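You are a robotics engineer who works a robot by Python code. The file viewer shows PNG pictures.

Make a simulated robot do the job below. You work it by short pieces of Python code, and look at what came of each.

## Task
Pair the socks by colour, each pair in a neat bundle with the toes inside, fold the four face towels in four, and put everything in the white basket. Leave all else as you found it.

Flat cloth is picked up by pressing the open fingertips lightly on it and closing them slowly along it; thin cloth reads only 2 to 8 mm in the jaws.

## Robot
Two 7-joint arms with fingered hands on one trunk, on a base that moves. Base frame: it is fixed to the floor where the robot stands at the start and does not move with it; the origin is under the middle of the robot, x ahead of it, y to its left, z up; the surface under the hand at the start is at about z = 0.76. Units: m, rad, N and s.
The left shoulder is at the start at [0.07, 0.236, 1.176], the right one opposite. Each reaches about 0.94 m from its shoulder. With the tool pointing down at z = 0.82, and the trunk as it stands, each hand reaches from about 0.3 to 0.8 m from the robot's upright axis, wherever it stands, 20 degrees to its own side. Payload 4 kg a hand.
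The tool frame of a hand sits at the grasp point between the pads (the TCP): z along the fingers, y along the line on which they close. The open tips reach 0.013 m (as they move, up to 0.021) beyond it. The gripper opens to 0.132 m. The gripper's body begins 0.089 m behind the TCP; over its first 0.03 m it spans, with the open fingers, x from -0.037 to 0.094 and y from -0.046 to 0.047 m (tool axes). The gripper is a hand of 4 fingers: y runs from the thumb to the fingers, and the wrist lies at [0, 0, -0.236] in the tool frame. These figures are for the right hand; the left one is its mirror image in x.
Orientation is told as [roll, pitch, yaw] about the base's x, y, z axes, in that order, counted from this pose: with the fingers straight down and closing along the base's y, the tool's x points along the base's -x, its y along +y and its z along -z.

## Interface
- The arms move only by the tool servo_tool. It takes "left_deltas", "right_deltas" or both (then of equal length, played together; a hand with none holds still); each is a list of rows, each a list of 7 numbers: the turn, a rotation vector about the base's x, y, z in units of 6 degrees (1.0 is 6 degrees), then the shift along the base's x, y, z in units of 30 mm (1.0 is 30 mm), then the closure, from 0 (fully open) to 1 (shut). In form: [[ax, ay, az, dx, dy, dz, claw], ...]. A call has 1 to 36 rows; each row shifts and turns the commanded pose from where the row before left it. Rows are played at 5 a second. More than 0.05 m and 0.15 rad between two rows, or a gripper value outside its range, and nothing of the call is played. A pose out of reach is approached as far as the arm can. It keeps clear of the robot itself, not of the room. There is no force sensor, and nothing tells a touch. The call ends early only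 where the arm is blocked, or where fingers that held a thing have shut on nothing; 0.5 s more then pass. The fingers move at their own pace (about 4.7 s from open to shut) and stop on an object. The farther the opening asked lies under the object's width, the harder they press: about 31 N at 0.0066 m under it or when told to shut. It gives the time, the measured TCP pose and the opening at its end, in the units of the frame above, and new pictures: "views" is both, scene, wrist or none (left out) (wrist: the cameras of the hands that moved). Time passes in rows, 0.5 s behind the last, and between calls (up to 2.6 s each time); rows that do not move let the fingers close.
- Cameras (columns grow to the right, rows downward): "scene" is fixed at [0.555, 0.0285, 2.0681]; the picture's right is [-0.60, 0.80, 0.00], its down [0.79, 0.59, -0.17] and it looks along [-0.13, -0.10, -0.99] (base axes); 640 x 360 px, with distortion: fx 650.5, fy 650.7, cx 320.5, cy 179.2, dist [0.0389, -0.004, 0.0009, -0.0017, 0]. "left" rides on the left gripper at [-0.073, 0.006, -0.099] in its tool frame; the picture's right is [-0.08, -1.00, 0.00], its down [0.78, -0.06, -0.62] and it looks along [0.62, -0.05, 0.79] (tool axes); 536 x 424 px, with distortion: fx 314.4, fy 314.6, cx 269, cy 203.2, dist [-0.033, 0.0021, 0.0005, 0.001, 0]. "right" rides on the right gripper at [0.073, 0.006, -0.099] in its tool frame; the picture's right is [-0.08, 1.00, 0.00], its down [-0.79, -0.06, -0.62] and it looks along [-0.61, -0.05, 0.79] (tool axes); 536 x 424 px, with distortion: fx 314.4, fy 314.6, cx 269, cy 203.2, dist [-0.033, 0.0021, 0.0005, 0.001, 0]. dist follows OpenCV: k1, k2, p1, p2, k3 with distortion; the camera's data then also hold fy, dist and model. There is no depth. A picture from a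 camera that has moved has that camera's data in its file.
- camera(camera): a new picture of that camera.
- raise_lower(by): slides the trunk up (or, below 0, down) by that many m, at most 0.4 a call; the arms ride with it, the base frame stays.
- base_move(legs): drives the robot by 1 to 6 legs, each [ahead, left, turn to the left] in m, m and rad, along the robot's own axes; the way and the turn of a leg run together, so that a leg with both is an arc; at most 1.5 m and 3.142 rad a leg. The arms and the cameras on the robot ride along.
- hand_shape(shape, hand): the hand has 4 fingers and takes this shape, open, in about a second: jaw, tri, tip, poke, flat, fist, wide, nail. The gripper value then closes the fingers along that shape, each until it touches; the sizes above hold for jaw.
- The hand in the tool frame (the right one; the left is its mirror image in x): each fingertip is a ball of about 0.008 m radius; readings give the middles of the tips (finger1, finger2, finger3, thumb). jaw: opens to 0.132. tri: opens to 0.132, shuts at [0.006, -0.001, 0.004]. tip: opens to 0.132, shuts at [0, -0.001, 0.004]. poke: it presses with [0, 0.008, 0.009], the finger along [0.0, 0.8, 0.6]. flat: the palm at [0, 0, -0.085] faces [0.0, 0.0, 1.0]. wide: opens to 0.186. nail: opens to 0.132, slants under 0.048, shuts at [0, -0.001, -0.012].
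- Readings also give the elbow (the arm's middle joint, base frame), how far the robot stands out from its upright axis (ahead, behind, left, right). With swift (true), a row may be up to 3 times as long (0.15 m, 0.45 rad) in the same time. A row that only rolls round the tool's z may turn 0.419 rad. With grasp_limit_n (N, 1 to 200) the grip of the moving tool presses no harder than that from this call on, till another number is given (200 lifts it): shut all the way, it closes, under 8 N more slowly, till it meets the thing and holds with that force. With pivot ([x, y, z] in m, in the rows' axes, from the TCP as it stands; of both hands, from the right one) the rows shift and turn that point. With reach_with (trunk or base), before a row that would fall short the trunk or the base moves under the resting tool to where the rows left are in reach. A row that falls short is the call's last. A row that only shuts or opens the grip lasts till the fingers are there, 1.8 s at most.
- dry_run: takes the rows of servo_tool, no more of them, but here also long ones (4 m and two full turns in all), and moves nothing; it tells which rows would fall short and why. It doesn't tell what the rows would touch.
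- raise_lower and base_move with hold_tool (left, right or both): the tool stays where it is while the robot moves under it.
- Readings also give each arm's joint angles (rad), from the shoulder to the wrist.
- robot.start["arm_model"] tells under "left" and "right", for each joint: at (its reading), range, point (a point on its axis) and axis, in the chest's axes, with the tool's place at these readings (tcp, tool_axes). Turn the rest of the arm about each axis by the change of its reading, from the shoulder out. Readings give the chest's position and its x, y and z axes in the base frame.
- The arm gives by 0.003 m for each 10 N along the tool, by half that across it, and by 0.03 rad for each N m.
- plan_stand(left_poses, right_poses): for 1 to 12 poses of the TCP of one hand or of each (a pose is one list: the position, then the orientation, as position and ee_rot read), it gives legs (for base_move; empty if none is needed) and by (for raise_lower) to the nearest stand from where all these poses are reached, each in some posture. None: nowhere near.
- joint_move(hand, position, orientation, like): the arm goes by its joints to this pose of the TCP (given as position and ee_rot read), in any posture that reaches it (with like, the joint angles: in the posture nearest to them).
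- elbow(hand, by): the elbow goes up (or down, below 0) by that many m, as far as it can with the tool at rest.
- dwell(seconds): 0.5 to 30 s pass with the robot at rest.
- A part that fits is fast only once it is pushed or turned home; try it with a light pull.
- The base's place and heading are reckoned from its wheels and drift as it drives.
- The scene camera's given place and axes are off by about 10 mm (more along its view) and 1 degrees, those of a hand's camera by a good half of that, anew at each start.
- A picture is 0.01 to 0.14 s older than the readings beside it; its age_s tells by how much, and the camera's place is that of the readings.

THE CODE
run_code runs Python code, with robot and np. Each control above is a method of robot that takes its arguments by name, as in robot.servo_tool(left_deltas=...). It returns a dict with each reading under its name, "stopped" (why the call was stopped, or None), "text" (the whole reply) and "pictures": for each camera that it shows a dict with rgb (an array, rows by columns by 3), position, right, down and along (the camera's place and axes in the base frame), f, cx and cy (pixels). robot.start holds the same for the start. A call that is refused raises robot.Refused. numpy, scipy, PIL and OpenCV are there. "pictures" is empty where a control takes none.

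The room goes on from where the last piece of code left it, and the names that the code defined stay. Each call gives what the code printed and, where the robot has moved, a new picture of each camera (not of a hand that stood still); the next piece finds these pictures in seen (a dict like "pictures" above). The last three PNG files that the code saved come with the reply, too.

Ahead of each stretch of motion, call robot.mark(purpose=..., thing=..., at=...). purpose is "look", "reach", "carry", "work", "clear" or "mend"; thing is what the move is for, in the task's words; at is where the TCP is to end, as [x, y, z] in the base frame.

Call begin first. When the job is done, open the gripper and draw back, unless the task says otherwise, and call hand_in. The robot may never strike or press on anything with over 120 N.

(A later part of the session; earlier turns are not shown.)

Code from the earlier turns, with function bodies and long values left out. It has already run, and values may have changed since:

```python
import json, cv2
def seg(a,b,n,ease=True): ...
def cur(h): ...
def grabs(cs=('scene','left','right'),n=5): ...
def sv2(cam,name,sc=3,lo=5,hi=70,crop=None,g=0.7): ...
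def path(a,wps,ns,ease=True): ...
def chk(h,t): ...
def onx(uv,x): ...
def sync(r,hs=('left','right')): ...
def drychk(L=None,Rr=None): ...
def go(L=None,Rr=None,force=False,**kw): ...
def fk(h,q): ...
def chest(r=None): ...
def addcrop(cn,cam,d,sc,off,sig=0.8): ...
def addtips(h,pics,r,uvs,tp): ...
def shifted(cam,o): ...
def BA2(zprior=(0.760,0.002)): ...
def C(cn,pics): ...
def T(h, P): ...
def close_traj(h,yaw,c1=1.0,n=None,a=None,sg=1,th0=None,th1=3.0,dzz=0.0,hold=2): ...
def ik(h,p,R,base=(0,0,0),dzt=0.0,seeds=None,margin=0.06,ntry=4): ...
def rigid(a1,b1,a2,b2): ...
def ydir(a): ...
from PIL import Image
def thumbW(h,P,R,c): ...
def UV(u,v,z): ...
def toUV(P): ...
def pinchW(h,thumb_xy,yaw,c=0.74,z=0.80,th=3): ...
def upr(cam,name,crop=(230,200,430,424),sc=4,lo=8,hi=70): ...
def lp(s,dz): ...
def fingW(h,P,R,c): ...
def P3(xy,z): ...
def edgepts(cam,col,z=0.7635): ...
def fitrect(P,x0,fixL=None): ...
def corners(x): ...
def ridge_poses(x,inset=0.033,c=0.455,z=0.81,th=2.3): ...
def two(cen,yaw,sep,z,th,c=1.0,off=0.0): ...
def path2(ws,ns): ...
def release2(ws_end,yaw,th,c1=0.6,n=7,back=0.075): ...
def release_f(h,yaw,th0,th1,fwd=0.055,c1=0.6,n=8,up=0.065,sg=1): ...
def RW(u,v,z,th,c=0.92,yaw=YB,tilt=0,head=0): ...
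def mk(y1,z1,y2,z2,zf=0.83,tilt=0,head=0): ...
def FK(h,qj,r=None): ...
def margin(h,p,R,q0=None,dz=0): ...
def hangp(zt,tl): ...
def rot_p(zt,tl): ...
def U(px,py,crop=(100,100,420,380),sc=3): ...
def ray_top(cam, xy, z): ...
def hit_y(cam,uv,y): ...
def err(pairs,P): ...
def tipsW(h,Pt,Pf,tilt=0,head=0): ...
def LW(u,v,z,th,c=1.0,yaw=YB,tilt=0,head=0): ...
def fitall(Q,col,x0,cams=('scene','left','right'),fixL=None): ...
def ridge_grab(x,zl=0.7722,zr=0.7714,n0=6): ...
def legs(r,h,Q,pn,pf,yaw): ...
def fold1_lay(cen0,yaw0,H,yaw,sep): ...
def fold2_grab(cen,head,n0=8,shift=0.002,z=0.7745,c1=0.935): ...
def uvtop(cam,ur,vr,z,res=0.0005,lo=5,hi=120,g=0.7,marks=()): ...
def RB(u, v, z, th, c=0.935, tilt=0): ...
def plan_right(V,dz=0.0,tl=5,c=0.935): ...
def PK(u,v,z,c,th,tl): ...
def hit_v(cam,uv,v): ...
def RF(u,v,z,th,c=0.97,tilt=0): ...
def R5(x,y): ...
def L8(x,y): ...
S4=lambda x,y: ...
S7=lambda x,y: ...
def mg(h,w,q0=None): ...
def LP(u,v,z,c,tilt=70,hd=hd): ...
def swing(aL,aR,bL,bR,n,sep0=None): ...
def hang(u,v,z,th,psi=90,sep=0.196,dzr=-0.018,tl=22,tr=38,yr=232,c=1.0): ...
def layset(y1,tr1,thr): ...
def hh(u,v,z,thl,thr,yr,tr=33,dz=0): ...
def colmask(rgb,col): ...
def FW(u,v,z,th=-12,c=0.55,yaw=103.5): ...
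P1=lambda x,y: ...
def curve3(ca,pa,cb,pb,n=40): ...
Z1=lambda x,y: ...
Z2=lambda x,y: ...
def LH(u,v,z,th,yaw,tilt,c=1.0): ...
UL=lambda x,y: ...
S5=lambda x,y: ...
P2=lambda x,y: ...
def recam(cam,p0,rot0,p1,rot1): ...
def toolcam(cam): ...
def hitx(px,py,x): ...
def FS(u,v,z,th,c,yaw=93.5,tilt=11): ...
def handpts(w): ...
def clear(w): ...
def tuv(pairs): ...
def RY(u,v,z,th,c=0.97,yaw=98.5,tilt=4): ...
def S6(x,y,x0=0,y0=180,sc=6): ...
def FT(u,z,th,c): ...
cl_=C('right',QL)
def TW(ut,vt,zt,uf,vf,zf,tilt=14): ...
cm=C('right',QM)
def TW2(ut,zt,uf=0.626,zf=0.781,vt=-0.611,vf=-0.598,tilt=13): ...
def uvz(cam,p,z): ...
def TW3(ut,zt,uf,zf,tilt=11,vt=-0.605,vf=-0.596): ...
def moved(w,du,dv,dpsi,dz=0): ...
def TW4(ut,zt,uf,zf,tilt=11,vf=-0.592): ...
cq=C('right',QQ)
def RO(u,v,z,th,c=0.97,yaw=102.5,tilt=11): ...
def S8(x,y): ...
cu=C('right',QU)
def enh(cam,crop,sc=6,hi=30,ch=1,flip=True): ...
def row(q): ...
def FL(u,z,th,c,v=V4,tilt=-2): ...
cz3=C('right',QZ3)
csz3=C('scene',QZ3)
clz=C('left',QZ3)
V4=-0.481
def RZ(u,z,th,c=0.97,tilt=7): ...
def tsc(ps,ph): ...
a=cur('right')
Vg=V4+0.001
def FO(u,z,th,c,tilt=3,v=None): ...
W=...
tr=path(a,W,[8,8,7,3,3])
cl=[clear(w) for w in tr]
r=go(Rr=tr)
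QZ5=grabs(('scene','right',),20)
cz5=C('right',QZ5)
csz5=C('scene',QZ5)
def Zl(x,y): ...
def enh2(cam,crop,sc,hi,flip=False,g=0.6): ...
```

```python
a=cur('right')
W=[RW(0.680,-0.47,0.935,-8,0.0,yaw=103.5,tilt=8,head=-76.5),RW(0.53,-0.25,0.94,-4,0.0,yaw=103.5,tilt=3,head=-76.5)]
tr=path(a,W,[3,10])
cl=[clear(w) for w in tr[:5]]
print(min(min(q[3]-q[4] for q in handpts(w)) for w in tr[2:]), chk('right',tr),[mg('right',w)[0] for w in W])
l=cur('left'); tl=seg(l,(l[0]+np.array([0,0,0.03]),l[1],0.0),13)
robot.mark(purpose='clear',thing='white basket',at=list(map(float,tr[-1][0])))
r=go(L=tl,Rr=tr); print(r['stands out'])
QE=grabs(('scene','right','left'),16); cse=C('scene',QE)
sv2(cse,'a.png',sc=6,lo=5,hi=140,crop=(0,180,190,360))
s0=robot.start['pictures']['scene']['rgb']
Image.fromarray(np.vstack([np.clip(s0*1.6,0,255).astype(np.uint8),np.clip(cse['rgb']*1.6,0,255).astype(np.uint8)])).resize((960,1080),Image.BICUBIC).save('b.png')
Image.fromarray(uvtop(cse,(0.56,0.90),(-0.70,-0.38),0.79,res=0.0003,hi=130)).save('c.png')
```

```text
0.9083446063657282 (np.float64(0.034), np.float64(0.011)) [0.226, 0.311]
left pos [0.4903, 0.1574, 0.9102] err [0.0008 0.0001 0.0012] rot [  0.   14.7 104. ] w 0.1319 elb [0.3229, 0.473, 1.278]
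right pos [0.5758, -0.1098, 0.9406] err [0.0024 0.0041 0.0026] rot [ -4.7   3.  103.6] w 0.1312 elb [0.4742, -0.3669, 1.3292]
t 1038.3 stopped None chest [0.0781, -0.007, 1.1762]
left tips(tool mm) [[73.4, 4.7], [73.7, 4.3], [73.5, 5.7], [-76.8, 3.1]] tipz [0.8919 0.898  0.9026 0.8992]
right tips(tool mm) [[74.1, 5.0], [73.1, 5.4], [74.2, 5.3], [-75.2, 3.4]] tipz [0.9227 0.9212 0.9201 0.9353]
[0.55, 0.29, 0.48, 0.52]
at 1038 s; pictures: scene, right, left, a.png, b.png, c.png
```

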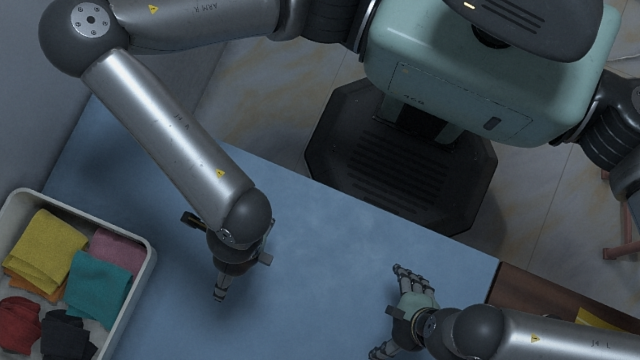

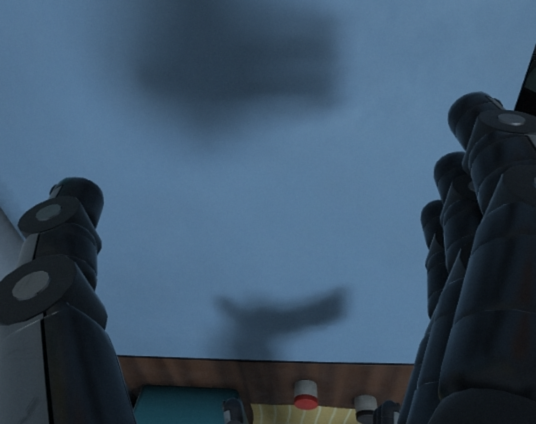

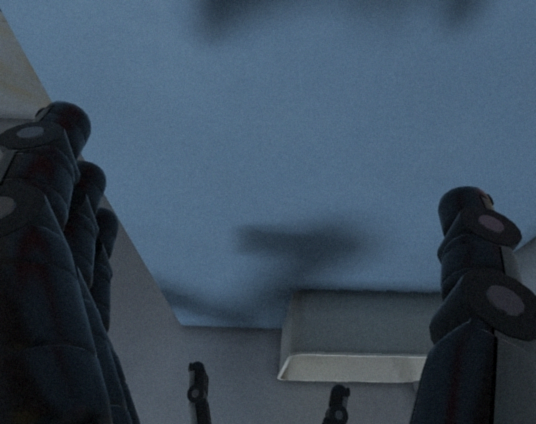

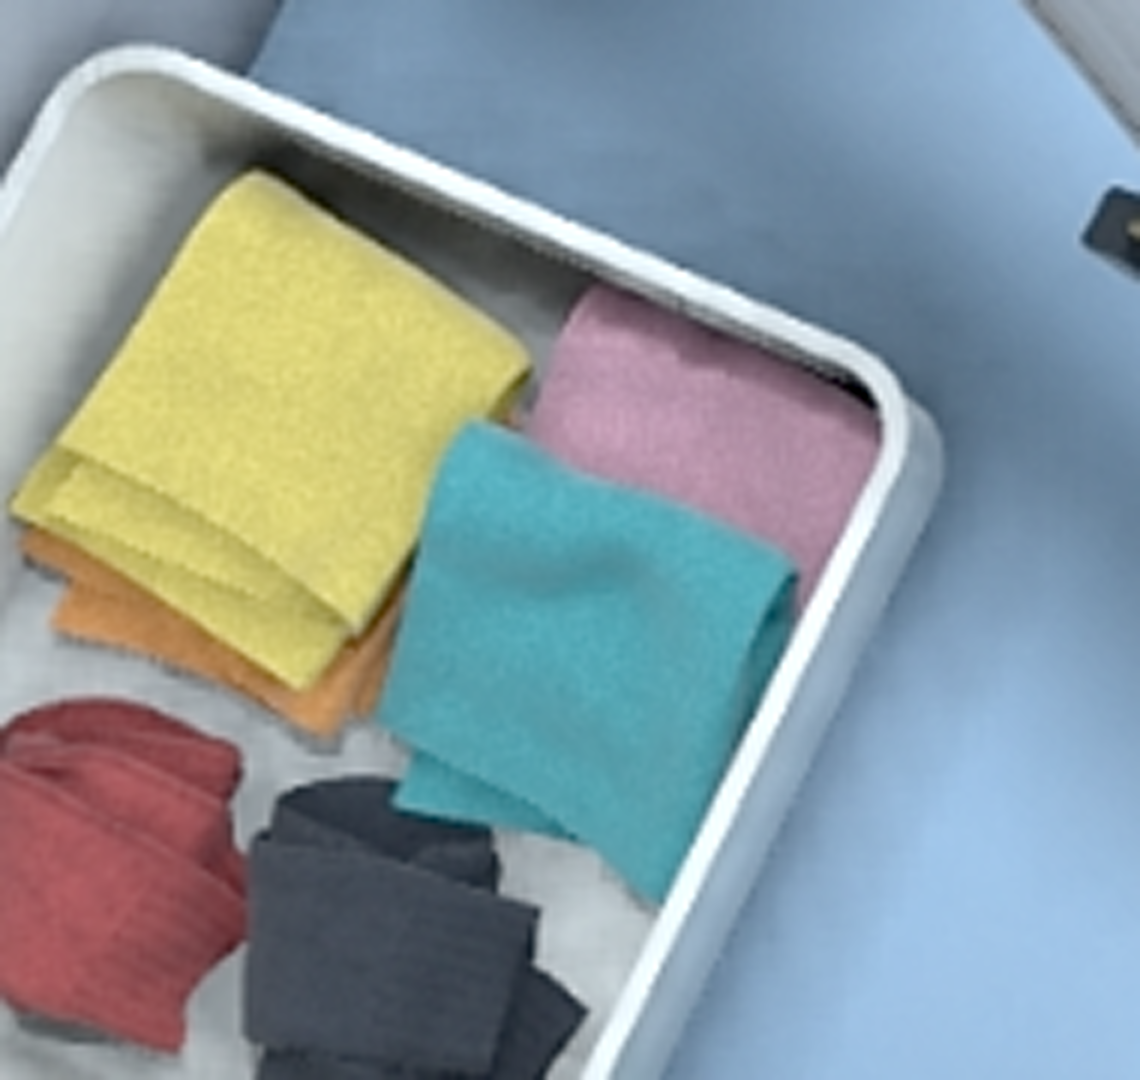

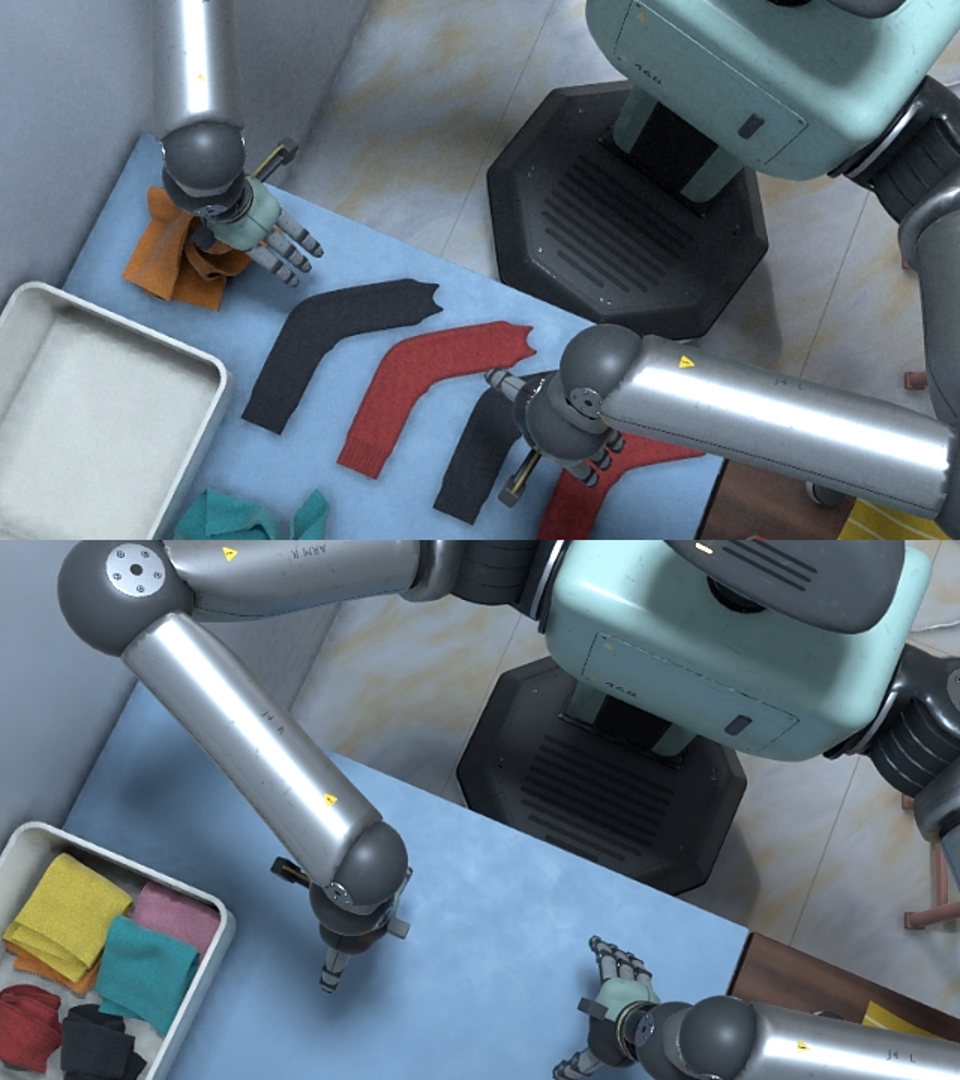

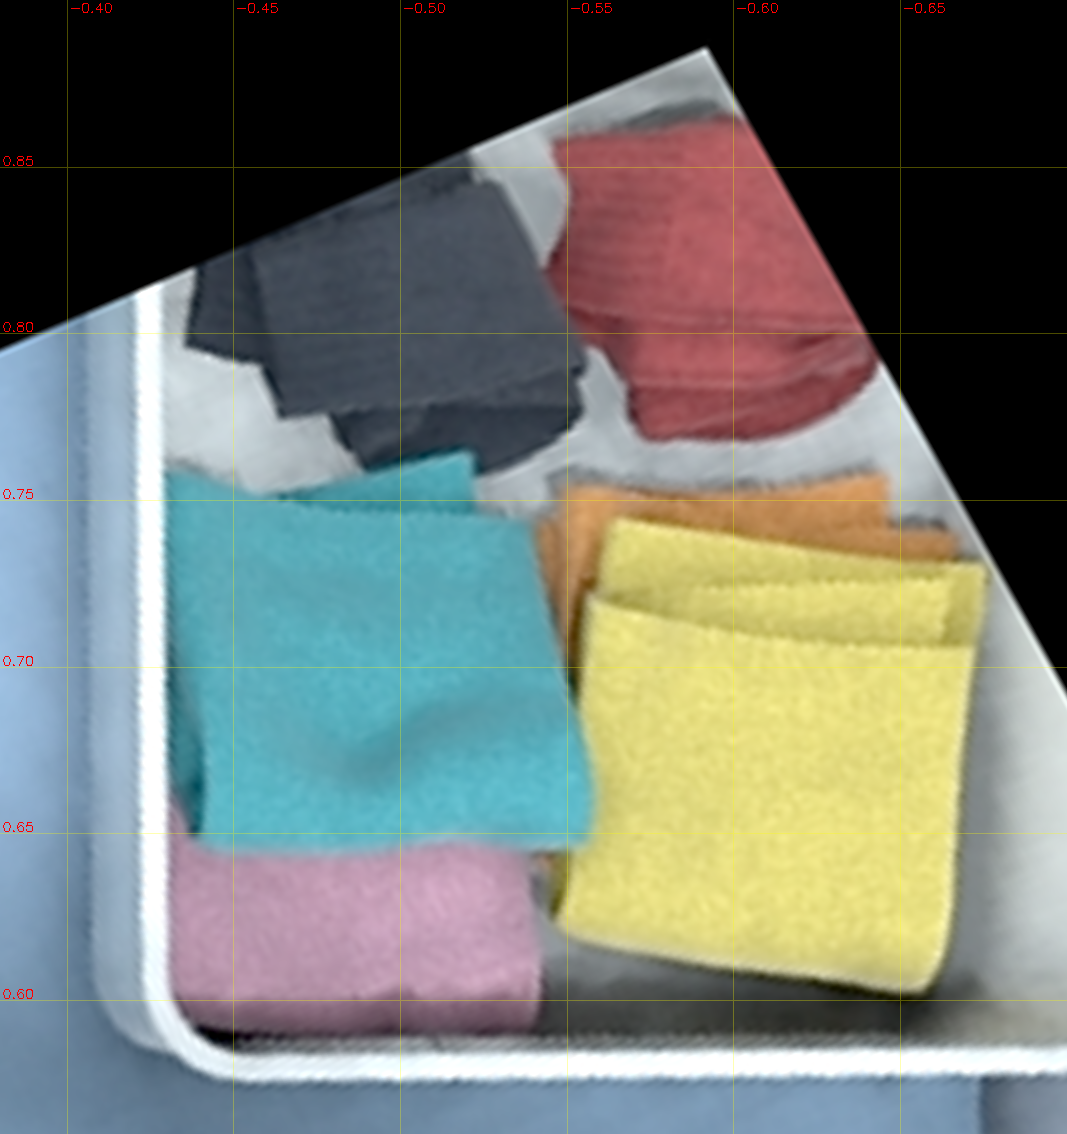

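Request:
hand_in()

```text
Handed in.
```

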